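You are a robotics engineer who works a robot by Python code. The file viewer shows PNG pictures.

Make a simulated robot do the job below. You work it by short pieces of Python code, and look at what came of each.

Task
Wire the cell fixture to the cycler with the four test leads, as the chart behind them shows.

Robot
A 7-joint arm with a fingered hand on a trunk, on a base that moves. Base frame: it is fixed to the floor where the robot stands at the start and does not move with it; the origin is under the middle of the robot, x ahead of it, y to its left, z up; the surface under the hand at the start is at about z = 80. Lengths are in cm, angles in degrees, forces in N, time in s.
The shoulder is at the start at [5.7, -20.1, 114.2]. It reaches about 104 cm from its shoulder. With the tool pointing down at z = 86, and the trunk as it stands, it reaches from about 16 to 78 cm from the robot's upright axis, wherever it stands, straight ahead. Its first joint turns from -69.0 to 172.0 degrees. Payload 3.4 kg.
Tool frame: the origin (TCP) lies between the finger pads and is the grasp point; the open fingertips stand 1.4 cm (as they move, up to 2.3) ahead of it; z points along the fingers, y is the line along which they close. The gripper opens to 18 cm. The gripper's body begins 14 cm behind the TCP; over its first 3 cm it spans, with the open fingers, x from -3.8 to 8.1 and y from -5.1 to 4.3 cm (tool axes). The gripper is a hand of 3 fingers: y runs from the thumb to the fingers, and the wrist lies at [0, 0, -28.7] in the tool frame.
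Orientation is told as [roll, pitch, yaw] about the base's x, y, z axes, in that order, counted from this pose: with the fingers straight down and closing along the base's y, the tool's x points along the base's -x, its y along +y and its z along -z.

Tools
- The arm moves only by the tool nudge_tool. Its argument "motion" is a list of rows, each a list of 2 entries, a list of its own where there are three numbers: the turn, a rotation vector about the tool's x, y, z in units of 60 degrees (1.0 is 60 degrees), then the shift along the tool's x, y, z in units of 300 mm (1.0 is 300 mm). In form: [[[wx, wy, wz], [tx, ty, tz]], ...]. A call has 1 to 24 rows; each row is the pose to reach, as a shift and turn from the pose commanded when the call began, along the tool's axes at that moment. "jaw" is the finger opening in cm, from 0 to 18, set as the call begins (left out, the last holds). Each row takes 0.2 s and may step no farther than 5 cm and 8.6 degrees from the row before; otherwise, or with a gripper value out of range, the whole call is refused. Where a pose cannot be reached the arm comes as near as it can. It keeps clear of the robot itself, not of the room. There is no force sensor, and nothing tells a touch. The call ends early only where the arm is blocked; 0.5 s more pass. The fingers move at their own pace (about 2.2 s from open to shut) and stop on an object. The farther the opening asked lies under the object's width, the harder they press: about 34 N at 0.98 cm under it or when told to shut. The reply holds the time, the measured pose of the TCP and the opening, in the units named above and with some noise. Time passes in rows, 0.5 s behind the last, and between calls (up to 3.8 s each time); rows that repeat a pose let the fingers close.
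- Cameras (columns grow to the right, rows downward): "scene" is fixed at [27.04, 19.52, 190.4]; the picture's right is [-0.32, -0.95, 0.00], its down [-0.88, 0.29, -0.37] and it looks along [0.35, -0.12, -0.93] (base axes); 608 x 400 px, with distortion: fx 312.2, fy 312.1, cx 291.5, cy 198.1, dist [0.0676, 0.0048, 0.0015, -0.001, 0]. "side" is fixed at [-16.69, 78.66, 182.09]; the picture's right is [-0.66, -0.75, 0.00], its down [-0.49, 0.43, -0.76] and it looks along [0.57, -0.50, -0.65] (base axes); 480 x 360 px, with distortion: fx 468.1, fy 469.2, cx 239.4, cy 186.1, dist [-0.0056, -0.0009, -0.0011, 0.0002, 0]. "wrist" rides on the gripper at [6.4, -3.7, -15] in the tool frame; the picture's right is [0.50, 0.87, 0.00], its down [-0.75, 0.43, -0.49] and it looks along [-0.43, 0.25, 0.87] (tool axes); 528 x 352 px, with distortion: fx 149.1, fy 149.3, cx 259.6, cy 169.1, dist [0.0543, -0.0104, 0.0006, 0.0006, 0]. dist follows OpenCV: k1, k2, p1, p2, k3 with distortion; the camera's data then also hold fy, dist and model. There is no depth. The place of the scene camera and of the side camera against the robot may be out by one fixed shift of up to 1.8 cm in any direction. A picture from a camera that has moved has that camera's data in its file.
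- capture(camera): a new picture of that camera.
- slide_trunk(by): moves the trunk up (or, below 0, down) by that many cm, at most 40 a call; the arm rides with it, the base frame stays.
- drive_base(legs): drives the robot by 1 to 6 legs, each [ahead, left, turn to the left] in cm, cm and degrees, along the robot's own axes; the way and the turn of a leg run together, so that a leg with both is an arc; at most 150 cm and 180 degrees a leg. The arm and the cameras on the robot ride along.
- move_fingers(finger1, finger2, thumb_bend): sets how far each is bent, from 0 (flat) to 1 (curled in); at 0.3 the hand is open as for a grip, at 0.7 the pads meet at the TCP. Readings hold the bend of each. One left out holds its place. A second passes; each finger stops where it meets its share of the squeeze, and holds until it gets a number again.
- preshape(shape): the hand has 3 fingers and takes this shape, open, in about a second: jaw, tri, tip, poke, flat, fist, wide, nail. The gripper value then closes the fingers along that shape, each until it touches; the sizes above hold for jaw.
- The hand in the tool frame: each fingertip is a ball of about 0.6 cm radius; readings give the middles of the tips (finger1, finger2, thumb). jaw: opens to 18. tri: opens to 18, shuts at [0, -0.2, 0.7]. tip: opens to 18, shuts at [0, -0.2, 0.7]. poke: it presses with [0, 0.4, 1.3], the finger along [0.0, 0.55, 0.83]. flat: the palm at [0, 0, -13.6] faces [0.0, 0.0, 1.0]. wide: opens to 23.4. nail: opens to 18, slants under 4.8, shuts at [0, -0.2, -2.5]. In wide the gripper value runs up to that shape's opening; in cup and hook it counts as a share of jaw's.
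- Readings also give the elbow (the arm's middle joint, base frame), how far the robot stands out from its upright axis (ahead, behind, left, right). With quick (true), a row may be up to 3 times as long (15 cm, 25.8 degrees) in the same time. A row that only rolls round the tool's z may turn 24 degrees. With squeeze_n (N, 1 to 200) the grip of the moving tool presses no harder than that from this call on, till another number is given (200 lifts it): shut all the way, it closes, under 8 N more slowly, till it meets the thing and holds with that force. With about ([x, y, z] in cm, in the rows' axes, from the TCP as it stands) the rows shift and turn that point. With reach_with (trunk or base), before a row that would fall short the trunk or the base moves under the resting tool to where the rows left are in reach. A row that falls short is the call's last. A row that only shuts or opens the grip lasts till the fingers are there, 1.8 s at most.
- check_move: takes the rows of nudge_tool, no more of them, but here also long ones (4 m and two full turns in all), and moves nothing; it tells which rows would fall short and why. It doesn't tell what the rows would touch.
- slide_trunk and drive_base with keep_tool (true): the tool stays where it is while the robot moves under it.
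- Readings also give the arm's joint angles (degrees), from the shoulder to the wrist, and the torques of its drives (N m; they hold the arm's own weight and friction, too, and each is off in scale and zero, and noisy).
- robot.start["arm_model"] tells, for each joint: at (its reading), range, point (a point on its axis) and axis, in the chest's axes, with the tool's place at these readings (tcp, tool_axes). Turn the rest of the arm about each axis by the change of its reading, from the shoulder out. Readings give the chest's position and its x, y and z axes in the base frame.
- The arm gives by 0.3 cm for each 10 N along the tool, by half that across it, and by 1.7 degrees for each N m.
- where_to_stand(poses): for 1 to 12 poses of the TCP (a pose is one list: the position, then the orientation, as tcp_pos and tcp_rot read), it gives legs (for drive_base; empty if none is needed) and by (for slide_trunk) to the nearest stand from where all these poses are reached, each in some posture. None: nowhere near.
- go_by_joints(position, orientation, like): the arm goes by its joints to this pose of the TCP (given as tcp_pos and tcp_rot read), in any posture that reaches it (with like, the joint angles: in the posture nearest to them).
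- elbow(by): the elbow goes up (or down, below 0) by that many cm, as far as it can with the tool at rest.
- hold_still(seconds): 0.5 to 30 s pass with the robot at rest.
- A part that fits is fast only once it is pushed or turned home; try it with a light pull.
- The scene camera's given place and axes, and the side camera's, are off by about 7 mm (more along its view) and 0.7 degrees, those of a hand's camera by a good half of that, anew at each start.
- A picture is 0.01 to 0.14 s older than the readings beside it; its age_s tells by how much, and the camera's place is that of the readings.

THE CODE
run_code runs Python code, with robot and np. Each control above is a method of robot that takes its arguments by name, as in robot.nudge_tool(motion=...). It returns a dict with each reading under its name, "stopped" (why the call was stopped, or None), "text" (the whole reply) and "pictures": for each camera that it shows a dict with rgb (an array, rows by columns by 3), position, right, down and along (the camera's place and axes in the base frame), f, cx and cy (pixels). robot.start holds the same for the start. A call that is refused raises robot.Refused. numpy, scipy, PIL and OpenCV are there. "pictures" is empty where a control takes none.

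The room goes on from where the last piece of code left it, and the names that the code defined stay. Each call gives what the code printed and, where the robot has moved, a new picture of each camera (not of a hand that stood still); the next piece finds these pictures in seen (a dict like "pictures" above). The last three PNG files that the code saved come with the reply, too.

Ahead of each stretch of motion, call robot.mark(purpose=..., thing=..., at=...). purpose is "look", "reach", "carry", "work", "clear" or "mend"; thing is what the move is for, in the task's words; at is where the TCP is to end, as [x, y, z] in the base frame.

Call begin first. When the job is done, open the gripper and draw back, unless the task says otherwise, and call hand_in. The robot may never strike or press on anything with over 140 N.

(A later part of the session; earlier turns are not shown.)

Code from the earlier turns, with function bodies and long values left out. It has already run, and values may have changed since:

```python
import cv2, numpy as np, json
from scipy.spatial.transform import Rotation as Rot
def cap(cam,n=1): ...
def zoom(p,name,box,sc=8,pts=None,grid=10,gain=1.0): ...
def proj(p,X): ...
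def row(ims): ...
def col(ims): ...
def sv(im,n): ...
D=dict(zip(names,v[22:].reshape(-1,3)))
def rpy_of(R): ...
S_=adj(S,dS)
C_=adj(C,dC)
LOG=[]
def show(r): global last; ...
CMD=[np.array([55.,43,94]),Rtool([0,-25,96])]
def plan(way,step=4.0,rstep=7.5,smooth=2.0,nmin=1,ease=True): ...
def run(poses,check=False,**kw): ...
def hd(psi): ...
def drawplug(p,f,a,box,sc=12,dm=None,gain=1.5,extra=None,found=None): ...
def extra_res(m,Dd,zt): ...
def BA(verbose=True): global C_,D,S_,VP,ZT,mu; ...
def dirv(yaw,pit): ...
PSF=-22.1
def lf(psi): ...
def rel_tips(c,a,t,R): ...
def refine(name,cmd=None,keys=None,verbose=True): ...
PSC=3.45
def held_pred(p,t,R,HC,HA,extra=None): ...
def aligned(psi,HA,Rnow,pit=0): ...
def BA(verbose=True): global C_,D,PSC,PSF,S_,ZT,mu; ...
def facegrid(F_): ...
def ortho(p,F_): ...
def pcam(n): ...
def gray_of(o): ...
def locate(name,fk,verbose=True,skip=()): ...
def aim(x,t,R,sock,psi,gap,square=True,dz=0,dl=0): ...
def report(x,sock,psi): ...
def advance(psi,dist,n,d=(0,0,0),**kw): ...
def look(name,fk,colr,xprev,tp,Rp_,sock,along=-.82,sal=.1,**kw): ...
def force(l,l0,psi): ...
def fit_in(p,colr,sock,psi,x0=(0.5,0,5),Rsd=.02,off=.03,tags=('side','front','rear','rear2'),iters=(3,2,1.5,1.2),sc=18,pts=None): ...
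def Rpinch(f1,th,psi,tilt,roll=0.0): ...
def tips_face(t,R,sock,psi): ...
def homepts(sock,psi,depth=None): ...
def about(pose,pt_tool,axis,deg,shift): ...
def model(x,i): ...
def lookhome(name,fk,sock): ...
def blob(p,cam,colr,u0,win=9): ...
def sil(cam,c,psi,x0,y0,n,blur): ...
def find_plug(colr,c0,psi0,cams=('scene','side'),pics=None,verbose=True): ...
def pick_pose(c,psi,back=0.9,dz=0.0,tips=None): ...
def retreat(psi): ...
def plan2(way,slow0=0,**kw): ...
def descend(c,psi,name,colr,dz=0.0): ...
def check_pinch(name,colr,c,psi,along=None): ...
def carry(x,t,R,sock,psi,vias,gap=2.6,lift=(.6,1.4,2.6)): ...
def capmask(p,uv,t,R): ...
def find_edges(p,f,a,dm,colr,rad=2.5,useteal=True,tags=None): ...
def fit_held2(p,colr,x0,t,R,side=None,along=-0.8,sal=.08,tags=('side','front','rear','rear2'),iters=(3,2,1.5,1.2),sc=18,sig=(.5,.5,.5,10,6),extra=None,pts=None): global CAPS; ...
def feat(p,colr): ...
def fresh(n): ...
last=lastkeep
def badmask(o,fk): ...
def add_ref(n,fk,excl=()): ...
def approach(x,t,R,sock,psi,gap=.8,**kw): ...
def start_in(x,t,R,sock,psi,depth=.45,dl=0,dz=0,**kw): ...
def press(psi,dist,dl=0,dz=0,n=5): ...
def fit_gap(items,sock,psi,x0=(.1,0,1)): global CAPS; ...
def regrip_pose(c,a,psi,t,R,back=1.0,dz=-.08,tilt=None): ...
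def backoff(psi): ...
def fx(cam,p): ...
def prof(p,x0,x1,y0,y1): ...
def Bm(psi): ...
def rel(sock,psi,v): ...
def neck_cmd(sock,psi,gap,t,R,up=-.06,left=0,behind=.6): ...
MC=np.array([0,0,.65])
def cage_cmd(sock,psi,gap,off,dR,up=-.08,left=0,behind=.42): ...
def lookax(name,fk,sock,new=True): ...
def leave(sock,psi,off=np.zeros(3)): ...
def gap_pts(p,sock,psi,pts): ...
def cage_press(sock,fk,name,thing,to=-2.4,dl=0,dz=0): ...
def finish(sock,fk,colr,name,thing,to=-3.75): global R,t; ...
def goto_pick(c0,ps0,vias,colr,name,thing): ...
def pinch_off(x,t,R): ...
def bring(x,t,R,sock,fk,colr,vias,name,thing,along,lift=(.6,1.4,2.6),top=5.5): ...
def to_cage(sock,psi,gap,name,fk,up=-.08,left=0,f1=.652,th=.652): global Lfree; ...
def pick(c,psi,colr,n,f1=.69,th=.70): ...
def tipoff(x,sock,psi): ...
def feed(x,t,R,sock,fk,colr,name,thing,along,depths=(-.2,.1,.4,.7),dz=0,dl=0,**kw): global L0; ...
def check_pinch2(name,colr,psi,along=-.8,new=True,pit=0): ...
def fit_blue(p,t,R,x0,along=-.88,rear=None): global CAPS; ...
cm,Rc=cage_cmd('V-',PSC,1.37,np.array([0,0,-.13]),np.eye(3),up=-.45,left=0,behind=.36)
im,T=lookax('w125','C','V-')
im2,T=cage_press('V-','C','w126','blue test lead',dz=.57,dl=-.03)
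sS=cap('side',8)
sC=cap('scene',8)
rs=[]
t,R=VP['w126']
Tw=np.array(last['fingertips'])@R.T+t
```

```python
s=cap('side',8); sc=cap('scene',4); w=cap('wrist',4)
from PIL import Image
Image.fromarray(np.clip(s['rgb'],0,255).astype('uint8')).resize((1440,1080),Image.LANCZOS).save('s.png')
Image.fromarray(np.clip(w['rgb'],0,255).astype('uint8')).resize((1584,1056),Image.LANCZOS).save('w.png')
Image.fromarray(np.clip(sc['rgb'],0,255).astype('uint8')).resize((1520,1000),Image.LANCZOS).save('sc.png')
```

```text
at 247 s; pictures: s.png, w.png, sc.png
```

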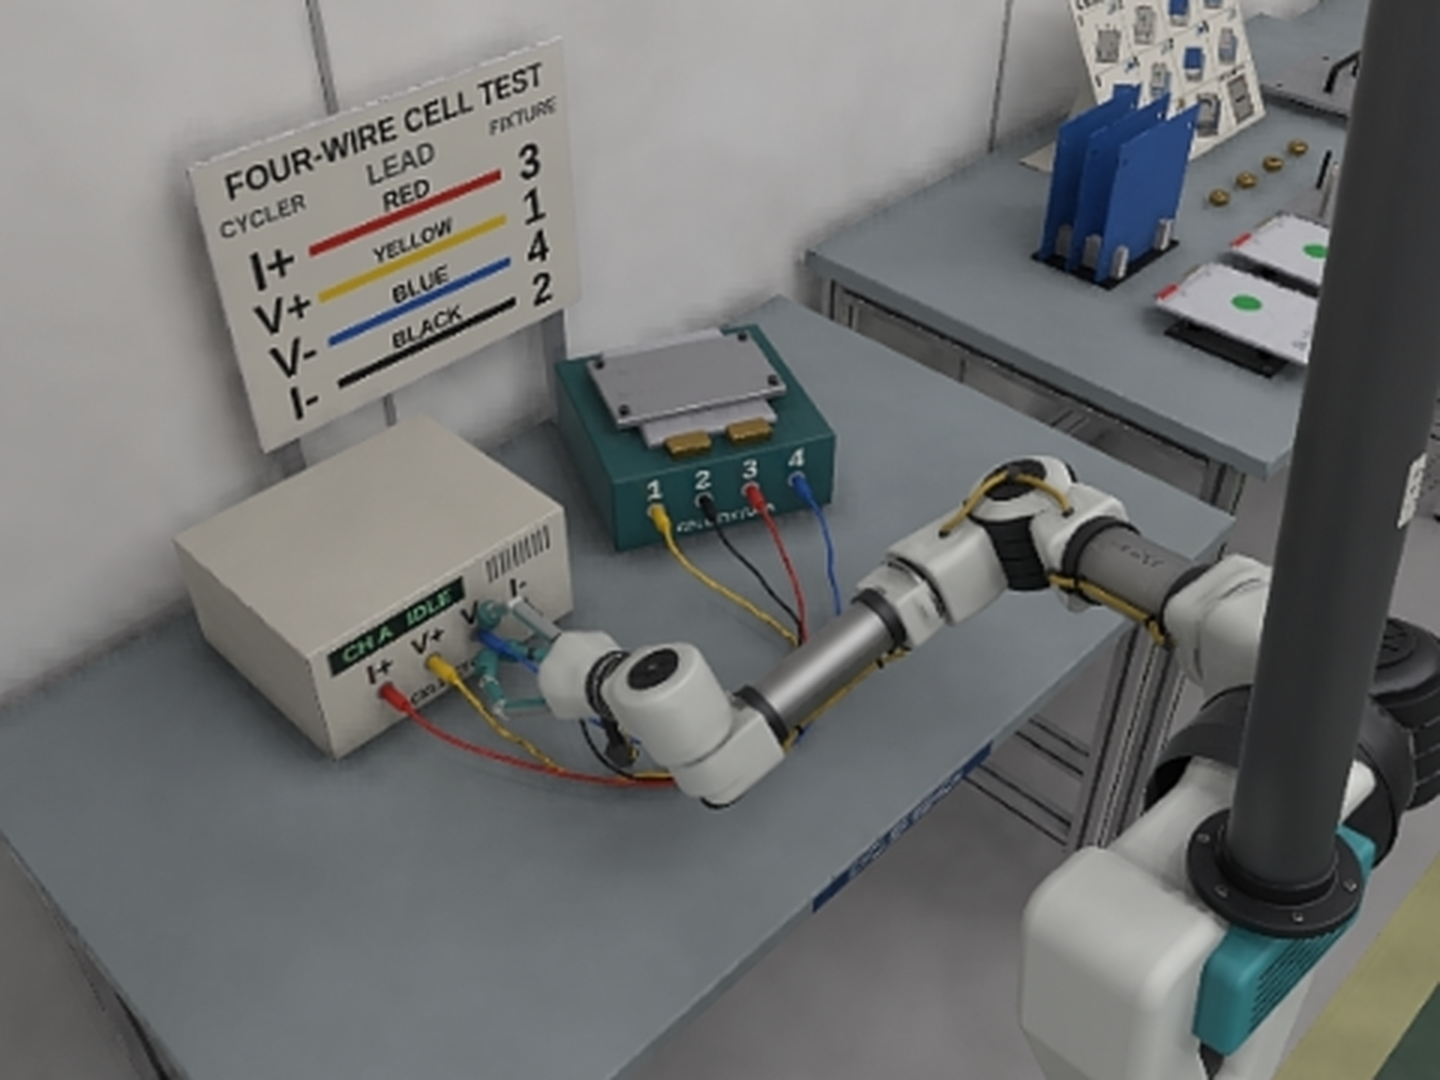

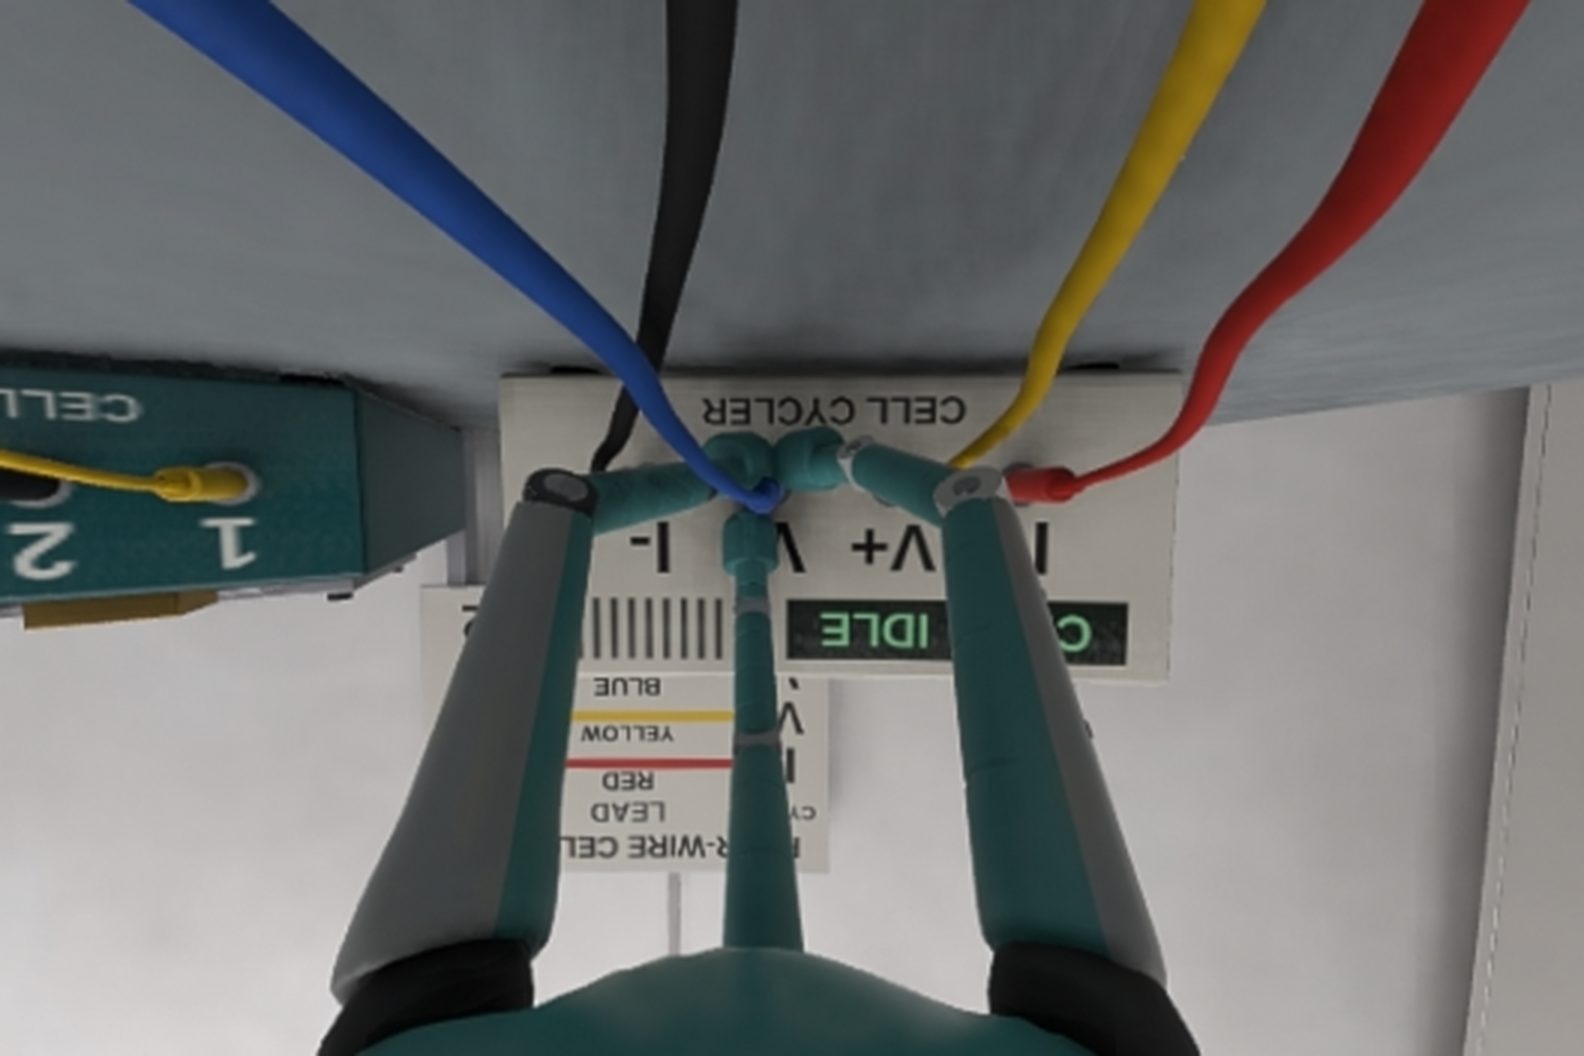

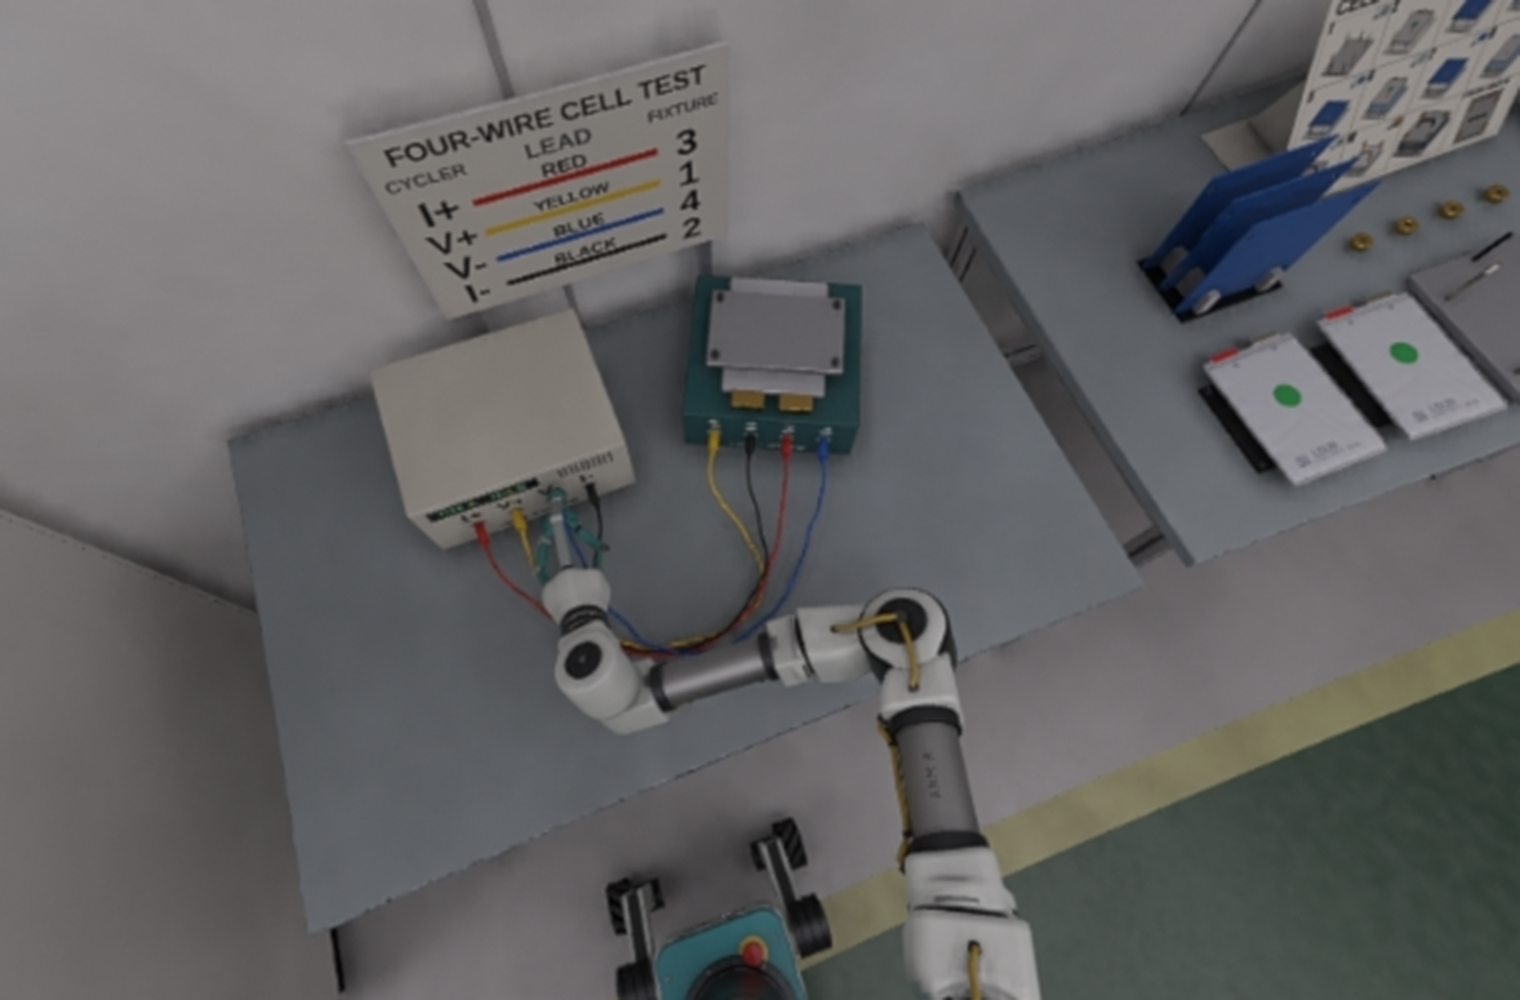

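```python
cm,Rc=cage_cmd('V-',PSC,.5,np.array([0,0,-.1]),np.eye(3),up=-.1,behind=.36)
print(cm,rpy_of(Rc),(cm-CMD[0])@Bm(PSC).T)
robot.mark(purpose='mend',thing='blue test lead, plug in V- not yet home: take its neck anew',at=cm.tolist())
d=np.array([-.25,.15,-.55])@Bm(PSC)
run([(CMD[0]+d*f,CMD[1].copy()) for f in(.55,1)])
show(robot.move_fingers(finger1=.652,finger2=.652,thumb_bend=.652))
im,T=lookax('w127','C','V-')
sd=fx(S_,cap('side',8));u=proj(sd,D['V-']-hd(PSC)*1.5)[0]
sv(row([im,drawplug(sd,D['V-'],hd(PSC),(u[0]-20,u[1]-18,u[0]+20,u[1]+18),16,gain=1.3)]),'a.png')
```

```text
[70.721 29.699 85.705] [ 46.622 -52.03  -51.074] [-1.46  0.03 -0.25]
{'stopped': None, 'time_s': 248.5, 'tcp_pos': [72.03, 29.54, 85.47], 'tcp_rot': [46.9, -52.0, -51.8], 'grip_width': 0.97, 'bend': [0.68, 0.66, 0.67], 'fingertips': [[1.04, 0.6, 0.73], [-1.43, 0.24, 0.76], [0.1, -1.7, 0.78]], 'joint angles': [80.3, 22.3, -104.4, 103.2, 1.8, -78.0, 41.6], 'robot x, y, heading': [-2.8, 26.2, -0.4], 'chest position': [0.99, 25.66, 114.32]}
cmd [71.922 29.889 85.405] [ 46.622 -52.03  -51.074] err [ 0.108 -0.349  0.065] [ 0.278  0.03  -0.726] tq [20.58, -4.86, 8.23, 3.88, -0.91, 1.56, -0.06]
{'stopped': None, 'time_s': 250.0, 'tcp_pos': [72.01, 29.97, 85.46], 'tcp_rot': [46.5, -51.9, -51.1], 'grip_width': 1.5, 'bend': [0.65, 0.65, 0.66], 'fingertips': [[1.5, 0.88, 0.69], [-1.56, 0.87, 0.73], [-0.03, -1.84, 0.74]], 'joint angles': [80.3, 22.2, -104.4, 103.3, 2.0, -77.8, 41.5], 'robot x, y, heading': [-2.81, 26.21, -0.4], 'chest position': [1.07, 25.78, 114.24]}
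w127 pose [72.001 29.997 85.349] [ 46.546 -51.899 -51.141] vs cmd [ 0.079  0.108 -0.056]
w127 located [71.99  29.963 85.352] d [-0.012 -0.033  0.003  0.022  0.002 -0.079] n 41 rms 0.04 vs cmd [ 0.067  0.074 -0.054]
tips vs socket [[-2.88, 1.7, -1.16], [-1.75, 0.15, 1.23], [-2.91, -1.42, -1.19]]
centre [-2.58  0.19 -0.35]
at 250 s; pictures: scene, wrist, side, a.png
```

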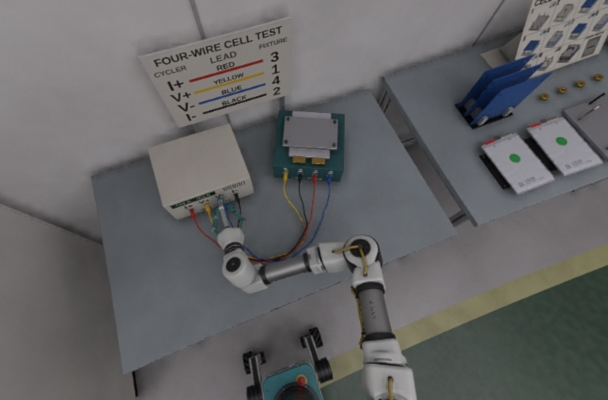

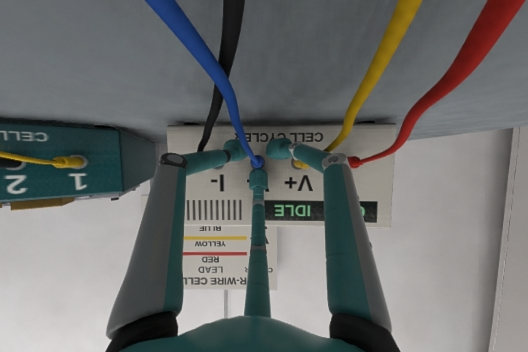

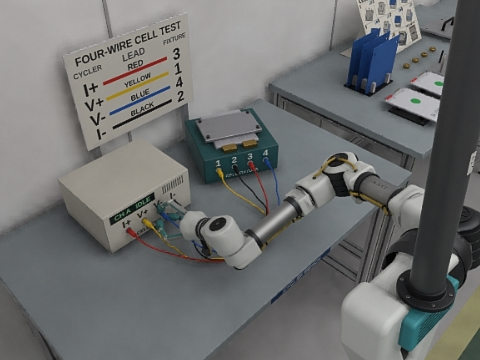

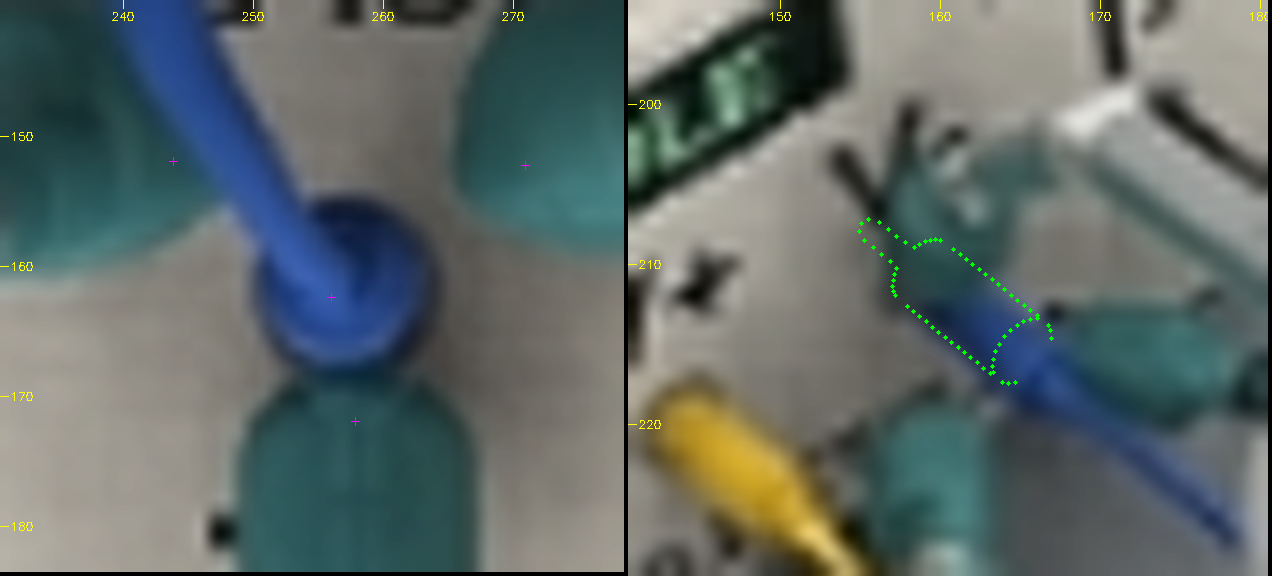

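```python
run([(CMD[0]+np.array([-.35,-.08,.33])@Bm(PSC),Rc),(cm+np.array([.25,0,.05])@Bm(PSC),Rc),(cm,Rc)],squeeze_n=34)
Lfree=last
im,T=lookax('w128','C','V-')
sd=fx(S_,cap('side',12));u=proj(sd,D['V-']-hd(PSC)*1.5)[0]
sv(col([row([im,drawplug(sd,D['V-'],hd(PSC),(u[0]-20,u[1]-18,u[0]+20,u[1]+18),16,gain=1.3)]),
  row([drawplug(sd,D['V-']-hd(PSC)*.5,hd(PSC),(u[0]-20,u[1]-18,u[0]+20,u[1]+18),16,gain=1.3),zoom(sd,None,(u[0]-20,u[1]-18,u[0]+20,u[1]+18),16,gain=1.3)])]),'a.png')
```

```text
{'stopped': None, 'time_s': 251.3, 'tcp_pos': [70.88, 29.71, 85.6], 'tcp_rot': [46.5, -51.9, -51.1], 'grip_width': 1.5, 'bend': [0.65, 0.65, 0.66], 'fingertips': [[1.5, 0.88, 0.69], [-1.55, 0.81, 0.85], [-0.03, -1.84, 0.74]], 'joint angles': [79.9, 22.9, -104.3, 105.6, 1.5, -79.6, 41.4], 'robot x, y, heading': [-2.81, 26.21, -0.4], 'chest position': [1.07, 25.77, 114.24]}
cmd [70.721 29.699 85.705] [ 46.622 -52.03  -51.074] err [ 0.159  0.011 -0.105] [-0.122  0.13  -0.026] tq [21.11, -0.54, 9.0, 2.14, -1.04, -0.13, -0.09]
w128 pose [70.861 29.79  85.604] [ 46.607 -51.964 -51.165] vs cmd [ 0.14   0.091 -0.101]
w128 located [70.826 29.809 85.541] d [-0.035  0.019 -0.063  0.066  0.01  -0.034] n 40 rms 0.04 vs cmd [ 0.105  0.11  -0.164]
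tips vs socket [[-4.05, 1.62, -0.97], [-2.83, 0.02, 1.33], [-4.08, -1.5, -1.0]]
centre [-3.75  0.1  -0.16]
at 251 s; pictures: scene, wrist, side, a.png
```

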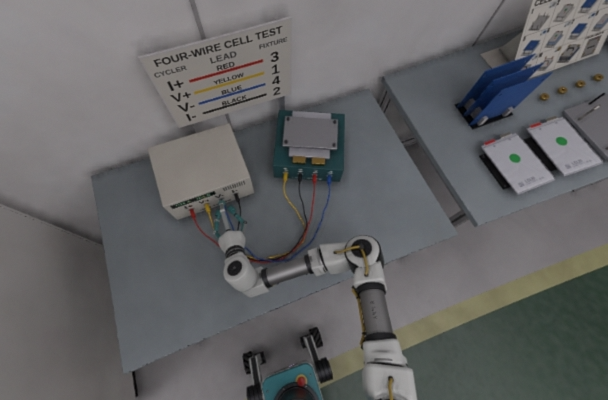

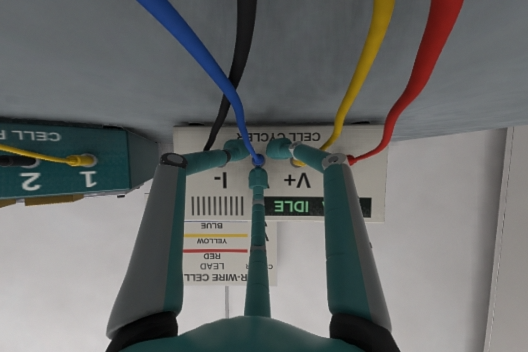

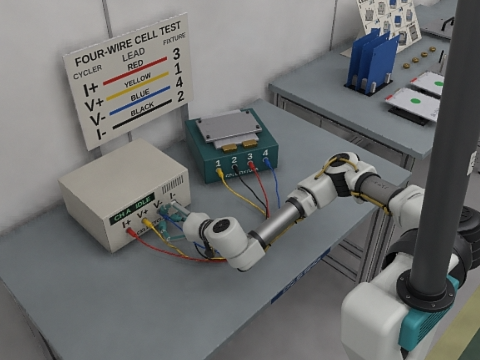

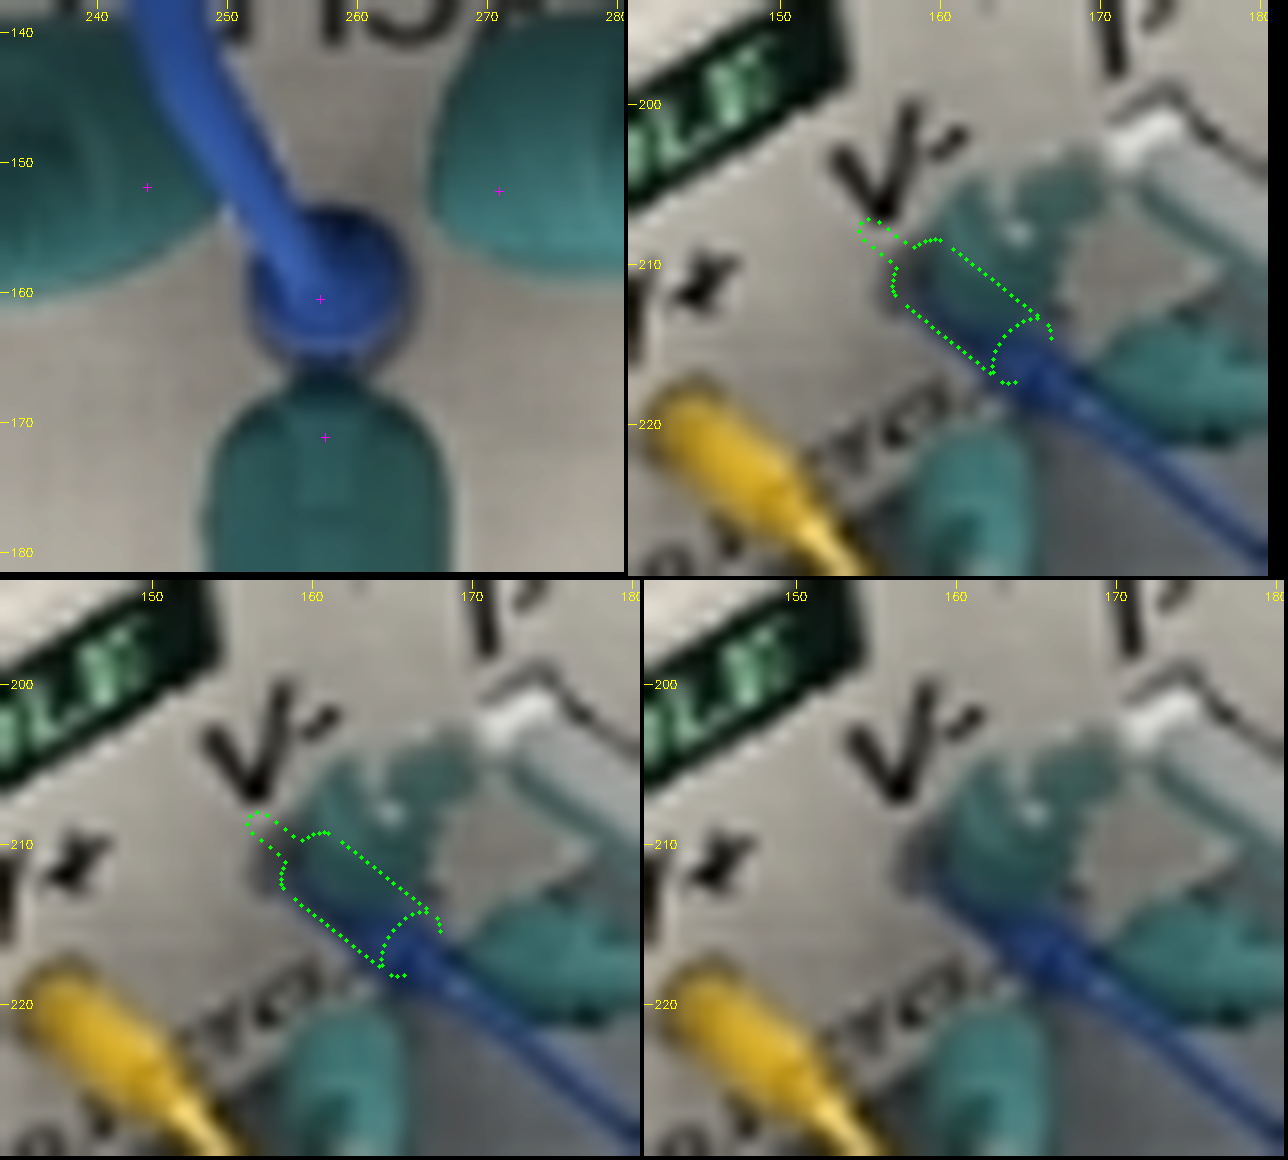

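```python
sd=fx(S_,cap('side',24))
f=sd['fl']
bl=np.clip((f[...,2]-f[...,1])*4,0,255);yl=np.clip((f[...,0]-f[...,2])*1.8,0,255)
def g3(a): return dict(sd,rgb=np.repeat(a[...,None],3,2).astype(np.uint8))
ims=[]
u=proj(sd,D['V+']-hd(PSC)*2)[0]
ims.append(drawplug(g3(yl),D['V+'],hd(PSC),(u[0]-12,u[1]-12,u[0]+12,u[1]+12),18,gain=1))
u=proj(sd,D['V-']-hd(PSC)*2.3)[0]
for g in(.2,.5,.8): ims.append(drawplug(g3(bl),D['V-']-hd(PSC)*g,hd(PSC),(u[0]-12,u[1]-12,u[0]+12,u[1]+12),18,gain=1))
sv(col([row(ims[:2]),row(ims[2:])]),'a.png')
# earlier cage presses for reference
for L in LOG:
    if L.get('bend') is None or 'tcp_pos' not in L: continue
    if L['time_s']<150: continue
    Rm=Rot.from_euler('xyz',L['tcp_rot'],degrees=True).as_matrix()@np.diag([-1,1,-1])
    if not(-.5<Rm[2,2]<-.33): continue
    p_=np.array(L['tcp_pos']);sk=min(D,key=lambda k:np.linalg.norm(D[k]-p_));ps=PSC if sk[0] in 'IV' else PSF
    print(L['time_s'],sk,'c',((p_+Rm@MC-D[sk])@Bm(ps).T).round(2),L['bend'],((np.array(L['fingertips'])@Rm.T+p_-D[sk])@Bm(ps).T).round(2).tolist())
```

```text
154.4 2 c [-4.54  0.12 -0.16] [0.65, 0.65, 0.65] [[-4.82, 1.57, -1.02], [-3.7, 0.19, 1.45], [-4.86, -1.42, -0.96]]
155.6 2 c [-4.67  0.1  -0.12] [0.71, 0.66, 0.7] [[-4.81, 0.58, -0.2], [-3.92, 0.06, 1.03], [-4.66, -0.55, -0.43]]
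157.3 2 c [-3.63  0.17  0.11] [0.71, 0.68, 0.69] [[-3.9, 0.57, -0.27], [-3.06, 0.2, 1.17], [-3.66, -0.88, -0.48]]
158.3 2 c [-3.15  0.12  0.08] [0.7, 0.67, 0.69] [[-3.41, 0.54, -0.37], [-2.43, 0.22, 1.12], [-3.38, -0.64, -0.45]]
159.3 2 c [-3.4   0.03  0.24] [0.7, 0.67, 0.7] [[-3.61, 0.55, -0.05], [-2.79, -0.14, 1.29], [-3.49, -0.78, -0.21]]
160.5 2 c [-3.82  0.    0.09] [0.65, 0.65, 0.65] [[-4.2, 1.61, -0.76], [-2.86, -0.03, 1.67], [-4.21, -1.57, -0.81]]
175.5 3 c [-4.66  0.01  0.02] [0.63, 0.65, 0.65] [[-5.03, 1.95, -0.99], [-3.77, -0.1, 1.62], [-5.04, -1.55, -0.83]]
176.6 3 c [-4.66 -0.04  0.07] [0.7, 0.68, 0.7] [[-4.83, 0.62, -0.2], [-4.03, -0.12, 1.04], [-4.71, -0.76, -0.31]]
178.6 3 c [-3.38  0.21  0.2 ] [0.7, 0.67, 0.69] [[-3.55, 0.8, -0.14], [-2.75, -0.04, 1.23], [-3.44, -0.64, -0.3]]
179.6 3 c [-3.66  0.38 -0.03] [0.72, 0.69, 0.68] [[-3.85, 0.36, 0.01], [-3.25, 0.88, 0.71], [-3.89, -0.19, -0.37]]
180.6 3 c [-3.7  -0.03  0.16] [0.65, 0.65, 0.65] [[-3.93, 1.58, -0.74], [-2.85, 0.06, 1.78], [-4.07, -1.6, -0.62]]
195.8 4 c [-4.66 -0.05 -0.15] [0.64, 0.65, 0.66] [[-4.93, 1.64, -1.13], [-3.76, 0.01, 1.47], [-4.85, -1.63, -0.98]]
196.8 4 c [-4.71 -0.06 -0.09] [0.7, 0.67, 0.7] [[-4.86, 0.58, -0.29], [-4.07, -0.08, 0.99], [-4.76, -0.84, -0.6]]
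198.8 4 c [-3.27  0.21  0.18] [0.7, 0.67, 0.69] [[-3.53, 0.69, 0.06], [-2.62, 0.19, 1.26], [-3.31, -0.66, -0.33]]
199.8 4 c [-3.47  0.12  0.22] [0.71, 0.67, 0.69] [[-3.68, 0.61, 0.09], [-2.83, 0.1, 1.3], [-3.48, -0.71, -0.19]]
201.0 4 c [-3.51 -0.09 -0.01] [0.65, 0.64, 0.65] [[-3.78, 1.43, -0.84], [-2.58, -0.03, 1.59], [-3.91, -1.7, -0.9]]
219.7 I+ c [-4.62 -0.17 -0.27] [0.65, 0.65, 0.64] [[-4.97, 1.24, -1.1], [-3.7, -0.12, 1.33], [-5.08, -1.8, -1.11]]
220.9 I+ c [-4.64  0.04 -0.14] [0.7, 0.67, 0.7] [[-4.75, 0.55, -0.24], [-3.83, 0.11, 0.91], [-4.74, -0.72, -0.7]]
222.5 I+ c [-3.22  0.24  0.11] [0.71, 0.68, 0.69] [[-3.54, 0.6, 0.0], [-2.72, 0.21, 1.07], [-3.36, -0.65, -0.42]]
223.5 I+ c [-3.62  0.15  0.03] [0.71, 0.66, 0.7] [[-3.68, 0.65, 0.04], [-2.83, 0.21, 1.09], [-3.63, -0.56, -0.35]]
224.7 I+ c [-3.76 -0.14  0.15] [0.65, 0.65, 0.65] [[-4.05, 1.4, -0.66], [-2.92, -0.04, 1.67], [-3.97, -1.69, -0.74]]
244.5 V- c [-4.67 -0.05 -0.23] [0.64, 0.65, 0.65] [[-4.96, 1.59, -1.11], [-3.8, -0.02, 1.26], [-5.0, -1.75, -1.17]]
245.5 V- c [-4.57  0.07 -0.12] [0.71, 0.67, 0.7] [[-4.73, 0.68, -0.17], [-3.72, -0.08, 0.99], [-4.59, -0.59, -0.55]]
247.5 V- c [-2.61  0.17 -0.22] [0.71, 0.62, 0.7] [[-2.77, 0.67, -0.48], [-1.23, -1.15, 1.73], [-2.66, -0.2, -0.43]]
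248.5 V- c [-2.56 -0.24 -0.23] [0.68, 0.66, 0.67] [[-2.72, 0.8, -0.82], [-1.9, -0.76, 0.95], [-2.87, -1.66, -1.13]]
250.0 V- c [-2.56  0.2  -0.25] [0.65, 0.65, 0.66] [[-2.86, 1.71, -1.05], [-1.73, 0.16, 1.34], [-2.88, -1.41, -1.08]]
251.3 V- c [-3.7   0.   -0.11] [0.65, 0.65, 0.66] [[-4.0, 1.51, -0.91], [-2.78, -0.08, 1.39], [-4.03, -1.61, -0.94]]
at 251 s; pictures: a.png
```

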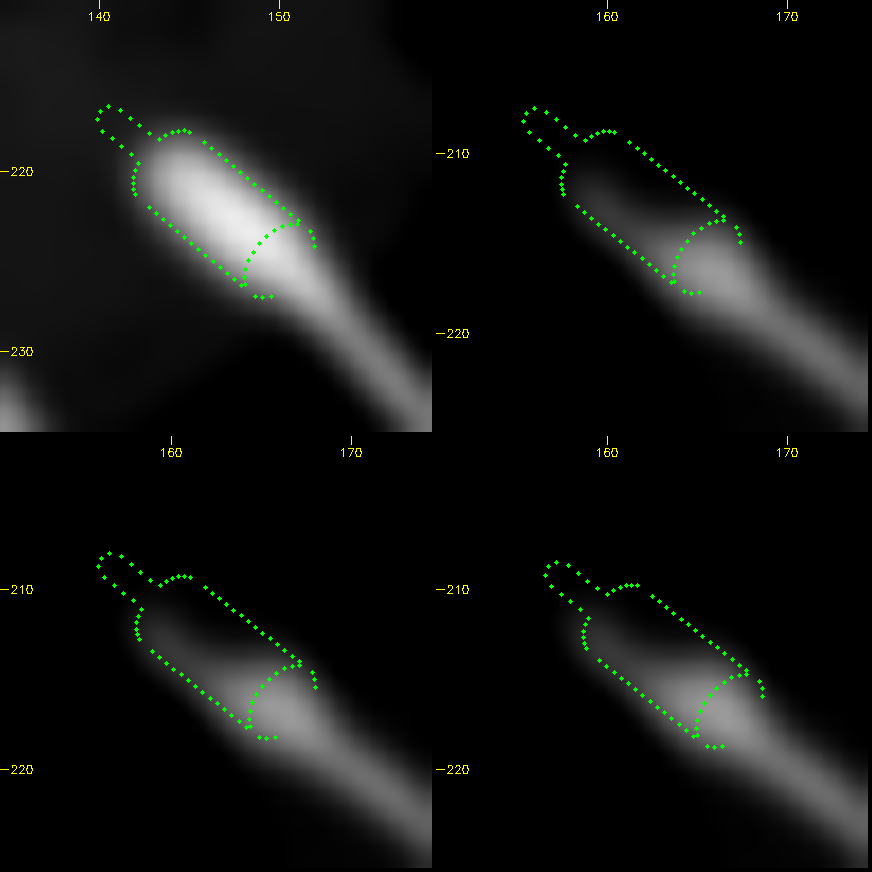

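```python
robot.mark(purpose='mend',thing='blue test lead, fingers round the neck of the plug in V-',at=(CMD[0]+np.array([-.22,-.03,.08])@Bm(PSC)).tolist())
run([(CMD[0]+np.array([-.22,-.03,.08])@Bm(PSC),Rc)])
Lfree=last
show(robot.move_fingers(finger1=.72,finger2=.695,thumb_bend=.707));force(last,Lfree,PSC)
im,T=lookax('w129','C','V-')
sd=fx(S_,cap('side',12));u=proj(sd,D['V-']-hd(PSC)*1.5)[0]
sv(row([im,drawplug(sd,D['V-']-hd(PSC)*.45,hd(PSC),(u[0]-20,u[1]-18,u[0]+20,u[1]+18),16,gain=1.3)]),'a.png')
```

```text
{'stopped': None, 'time_s': 252.0, 'tcp_pos': [70.73, 29.79, 85.83], 'tcp_rot': [46.6, -51.8, -51.1], 'grip_width': 1.5, 'bend': [0.65, 0.65, 0.66], 'fingertips': [[1.5, 0.88, 0.69], [-1.59, 0.88, 0.7], [-0.03, -1.84, 0.74]], 'joint angles': [79.9, 22.9, -104.2, 106.0, 1.6, -79.9, 41.3], 'robot x, y, heading': [-2.81, 26.21, -0.4], 'chest position': [1.06, 25.78, 114.24]}
cmd [70.503 29.657 85.785] [ 46.622 -52.03  -51.074] err [0.227 0.133 0.045] [-0.022  0.23  -0.026] tq [21.95, -0.98, 8.66, 2.37, -0.98, -0.18, -0.13]
{'stopped': None, 'time_s': 253.2, 'tcp_pos': [70.49, 29.81, 85.8], 'tcp_rot': [46.7, -52.0, -51.4], 'grip_width': 0.0, 'bend': [0.7, 0.66, 0.7], 'fingertips': [[0.42, 0.43, 0.64], [-1.27, 0.7, 0.98], [0.02, -0.62, 0.78]], 'joint angles': [79.9, 22.9, -104.2, 106.1, 1.5, -80.2, 41.4], 'robot x, y, heading': [-2.82, 26.21, -0.4], 'chest position': [1.14, 25.63, 114.3]}
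hand pushes with (along,left,up) N: [ 4.7  2.2 -1.3]
w129 pose [70.461 29.765 85.841] [ 46.788 -52.005 -51.448] vs cmd [-0.042  0.108  0.055]
w129 located [70.507 29.752 85.764] d [ 0.046 -0.013 -0.076 -0.055  0.017 -0.089] n 36 rms 0.05 vs cmd [ 0.004  0.096 -0.021]
tips vs socket [[-4.13, 0.64, -0.07], [-3.16, 0.02, 1.24], [-4.1, -0.47, -0.29]]
centre [-4.07  0.06  0.06]
at 253 s; pictures: scene, wrist, side, a.png
```

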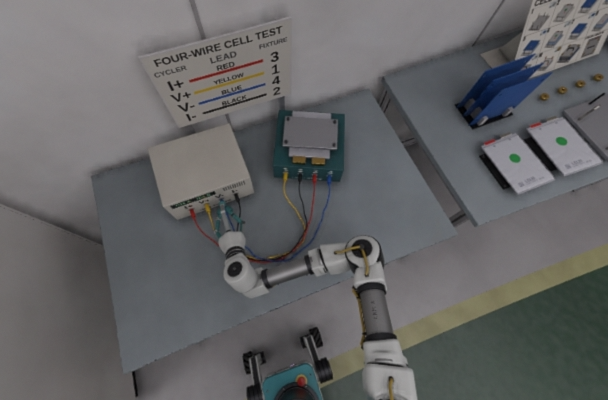

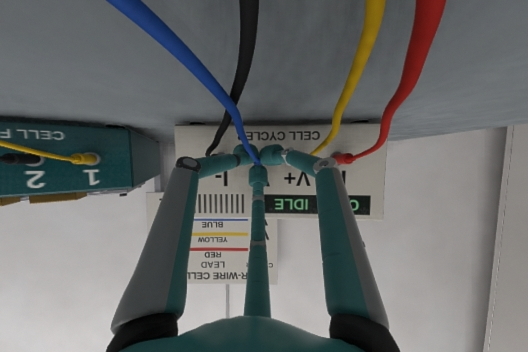

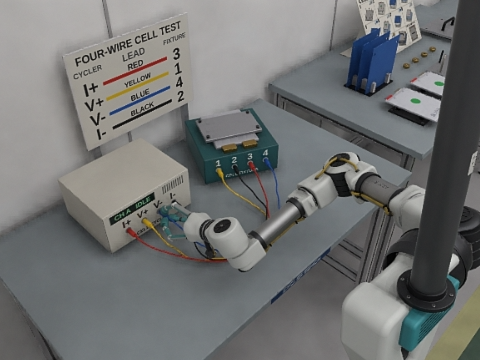

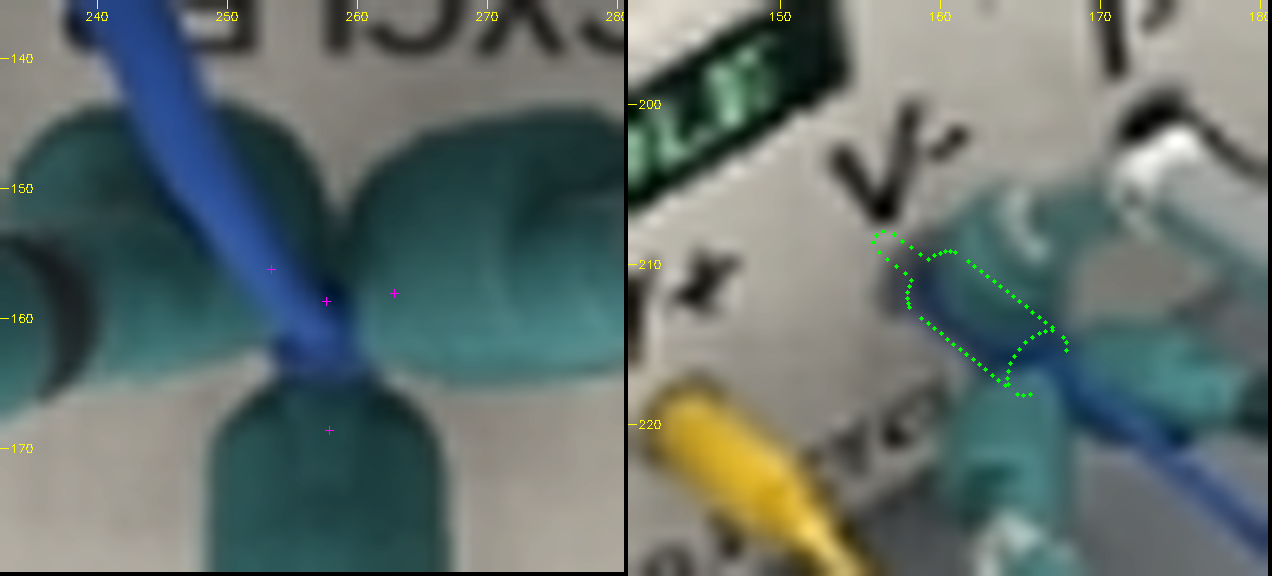

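```python
cur=(CMD[0]+CMD[1]@MC-D['V-'])@Bm(PSC).T;print(cur)
dist=-2.6-cur[0]
robot.mark(purpose='work',thing='blue test lead, press plug home in V-',at=(CMD[0]+hd(PSC)*.8).tolist())
press(PSC,dist,dl=0,dz=.04,n=5);force(last,Lfree,PSC)
im,T=lookax('w130','C','V-')
sd=fx(S_,cap('side',12));u=proj(sd,D['V-']-hd(PSC)*1.5)[0]
sv(row([im,drawplug(sd,D['V-'],hd(PSC),(u[0]-20,u[1]-18,u[0]+20,u[1]+18),16,gain=1.3)]),'a.png')
```

```text
[-4.08 -0.03  0.08]
{'stopped': None, 'time_s': 254.7, 'tcp_pos': [71.39, 29.86, 85.88], 'tcp_rot': [46.5, -51.7, -51.1], 'grip_width': 0.0, 'bend': [0.69, 0.68, 0.69], 'fingertips': [[0.76, 0.28, 0.72], [-0.77, 0.81, 0.7], [-0.04, -0.94, 0.77]], 'joint angles': [80.0, 22.5, -103.7, 104.3, 2.2, -78.6, 40.8], 'robot x, y, heading': [-2.82, 26.21, -0.4], 'chest position': [0.74, 25.63, 114.35]}
cmd [71.981 29.742 85.825] [ 46.622 -52.03  -51.074] err [-0.591  0.118  0.055] [-0.122  0.33  -0.026] tq [24.8, -0.38, 10.9, -1.68, -1.61, 0.59, -0.12]
hand pushes with (along,left,up) N: [15.5  3.4 -1.8]
w130 pose [71.371 29.814 85.842] [ 46.498 -51.805 -51.117] vs cmd [-0.609  0.073  0.017]
w130 located [71.383 29.814 85.765] d [ 0.011 -0.    -0.077 -0.037  0.01  -0.115] n 36 rms 0.04 vs cmd [-0.598  0.072 -0.06 ]
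tips vs socket [[-3.34, 0.7, -0.44], [-2.69, 0.39, 1.0], [-3.29, -0.76, -0.38]]
centre [-3.19  0.07  0.06]
at 255 s; pictures: scene, wrist, side, a.png
```

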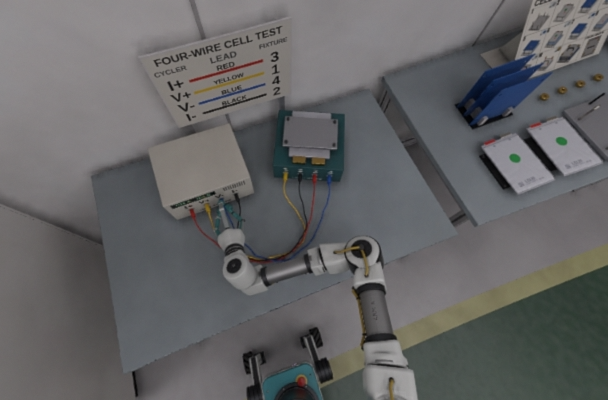

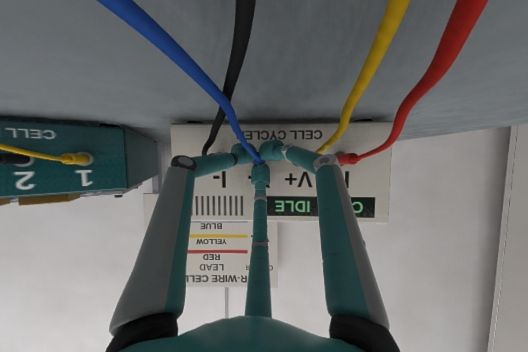

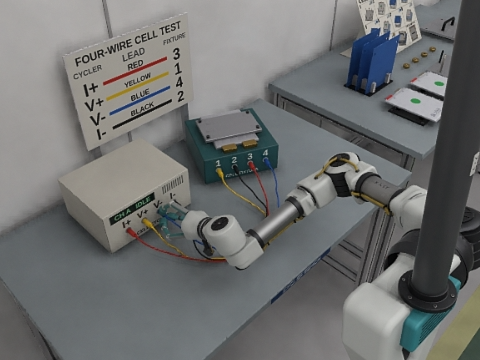

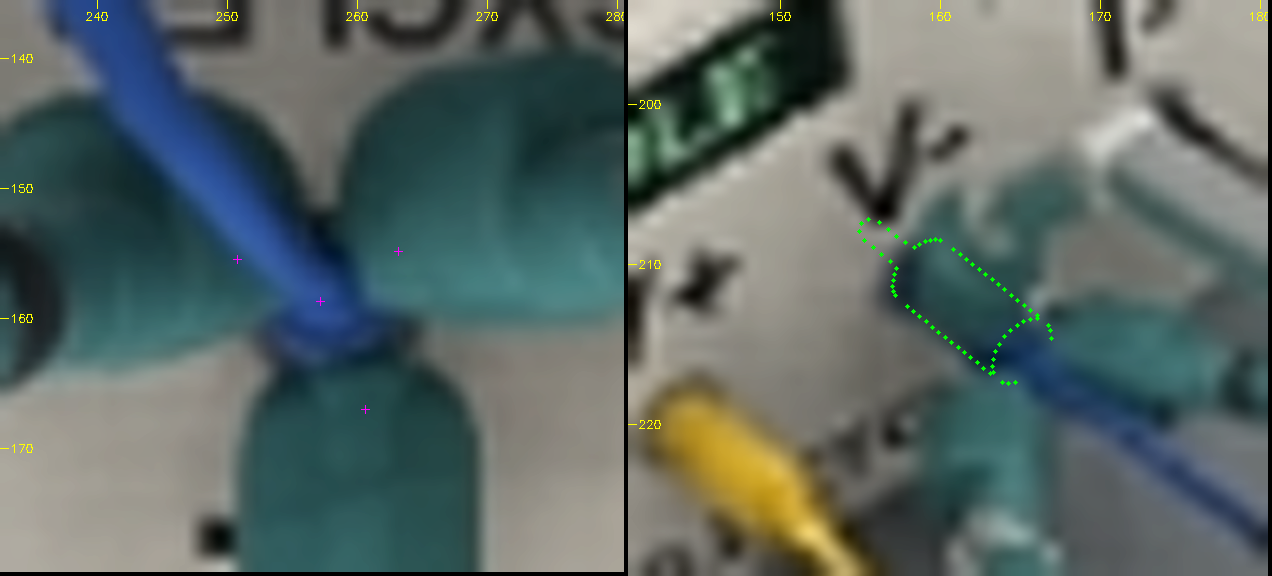

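```python
x=finish('V-','C','b','w131','blue test lead',to=-3.7)
```

```text
{'stopped': None, 'time_s': 255.6, 'tcp_pos': [71.24, 29.58, 85.88], 'tcp_rot': [46.9, -52.0, -51.3], 'grip_width': 0.0, 'bend': [0.69, 0.67, 0.7], 'fingertips': [[0.76, 0.28, 0.72], [-1.06, 0.61, 0.87], [-0.02, -0.58, 0.8]], 'joint angles': [80.4, 23.0, -104.6, 105.4, 1.6, -79.2, 41.7], 'robot x, y, heading': [-2.79, 26.22, -0.4], 'chest position': [1.18, 25.79, 114.29]}
cmd [70.883 29.678 85.825] [ 46.622 -52.03  -51.074] err [ 0.357 -0.098  0.055] [ 0.278  0.03  -0.226] tq [19.72, -1.05, 7.18, 3.57, -0.26, 0.23, -0.05]
hand pushes with (along,left,up) N: [-2.5  0.6 -2.3]
centre after pull [-3.35 -0.15  0.17]
{'stopped': None, 'time_s': 256.6, 'tcp_pos': [71.0, 29.65, 85.77], 'tcp_rot': [46.5, -51.9, -51.2], 'grip_width': 1.58, 'bend': [0.65, 0.65, 0.65], 'fingertips': [[1.64, 0.8, 0.79], [-1.53, 0.8, 0.68], [0.01, -1.89, 0.72]], 'joint angles': [80.4, 23.0, -104.6, 105.6, 1.8, -79.3, 41.7], 'robot x, y, heading': [-2.81, 26.21, -0.4], 'chest position': [1.18, 25.8, 114.29]}
{'stopped': None, 'time_s': 258.0, 'tcp_pos': [70.37, 29.57, 91.42], 'tcp_rot': [30.3, -41.7, -39.0], 'grip_width': 1.58, 'bend': [0.65, 0.65, 0.65], 'fingertips': [[1.42, 0.82, 0.77], [-1.64, 0.84, 0.67], [0.01, -1.89, 0.72]], 'joint angles': [89.0, 23.2, -94.7, 109.4, 30.1, -82.7, 29.6], 'robot x, y, heading': [-2.81, 26.21, -0.4], 'chest position': [1.04, 25.79, 114.36]}
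cmd [70.377 29.502 91.456] [ 30.184 -41.969 -38.968] err [-0.007  0.068 -0.036] [ 0.116  0.269 -0.032] tq [22.7, -1.27, 9.48, 0.7, -1.09, 0.12, -0.09]
w131 pose [70.435 29.546 91.447] [ 30.251 -41.638 -38.972] vs cmd [ 0.058  0.044 -0.009]
w131 located [70.452 29.462 91.429] d [ 0.017 -0.084 -0.017 -0.091  0.037 -0.037] n 30 rms 0.05 vs cmd [ 0.075 -0.04  -0.026]
GAP,yaw,pitch,R,off [-0.069 -0.279  1.663  0.635  0.005  0.   ] sd [0.069 0.427 0.802 0.007 0.012 0.02 ] n 57 cost 5.3
at 258 s; pictures: scene, wrist, side, a.png
```

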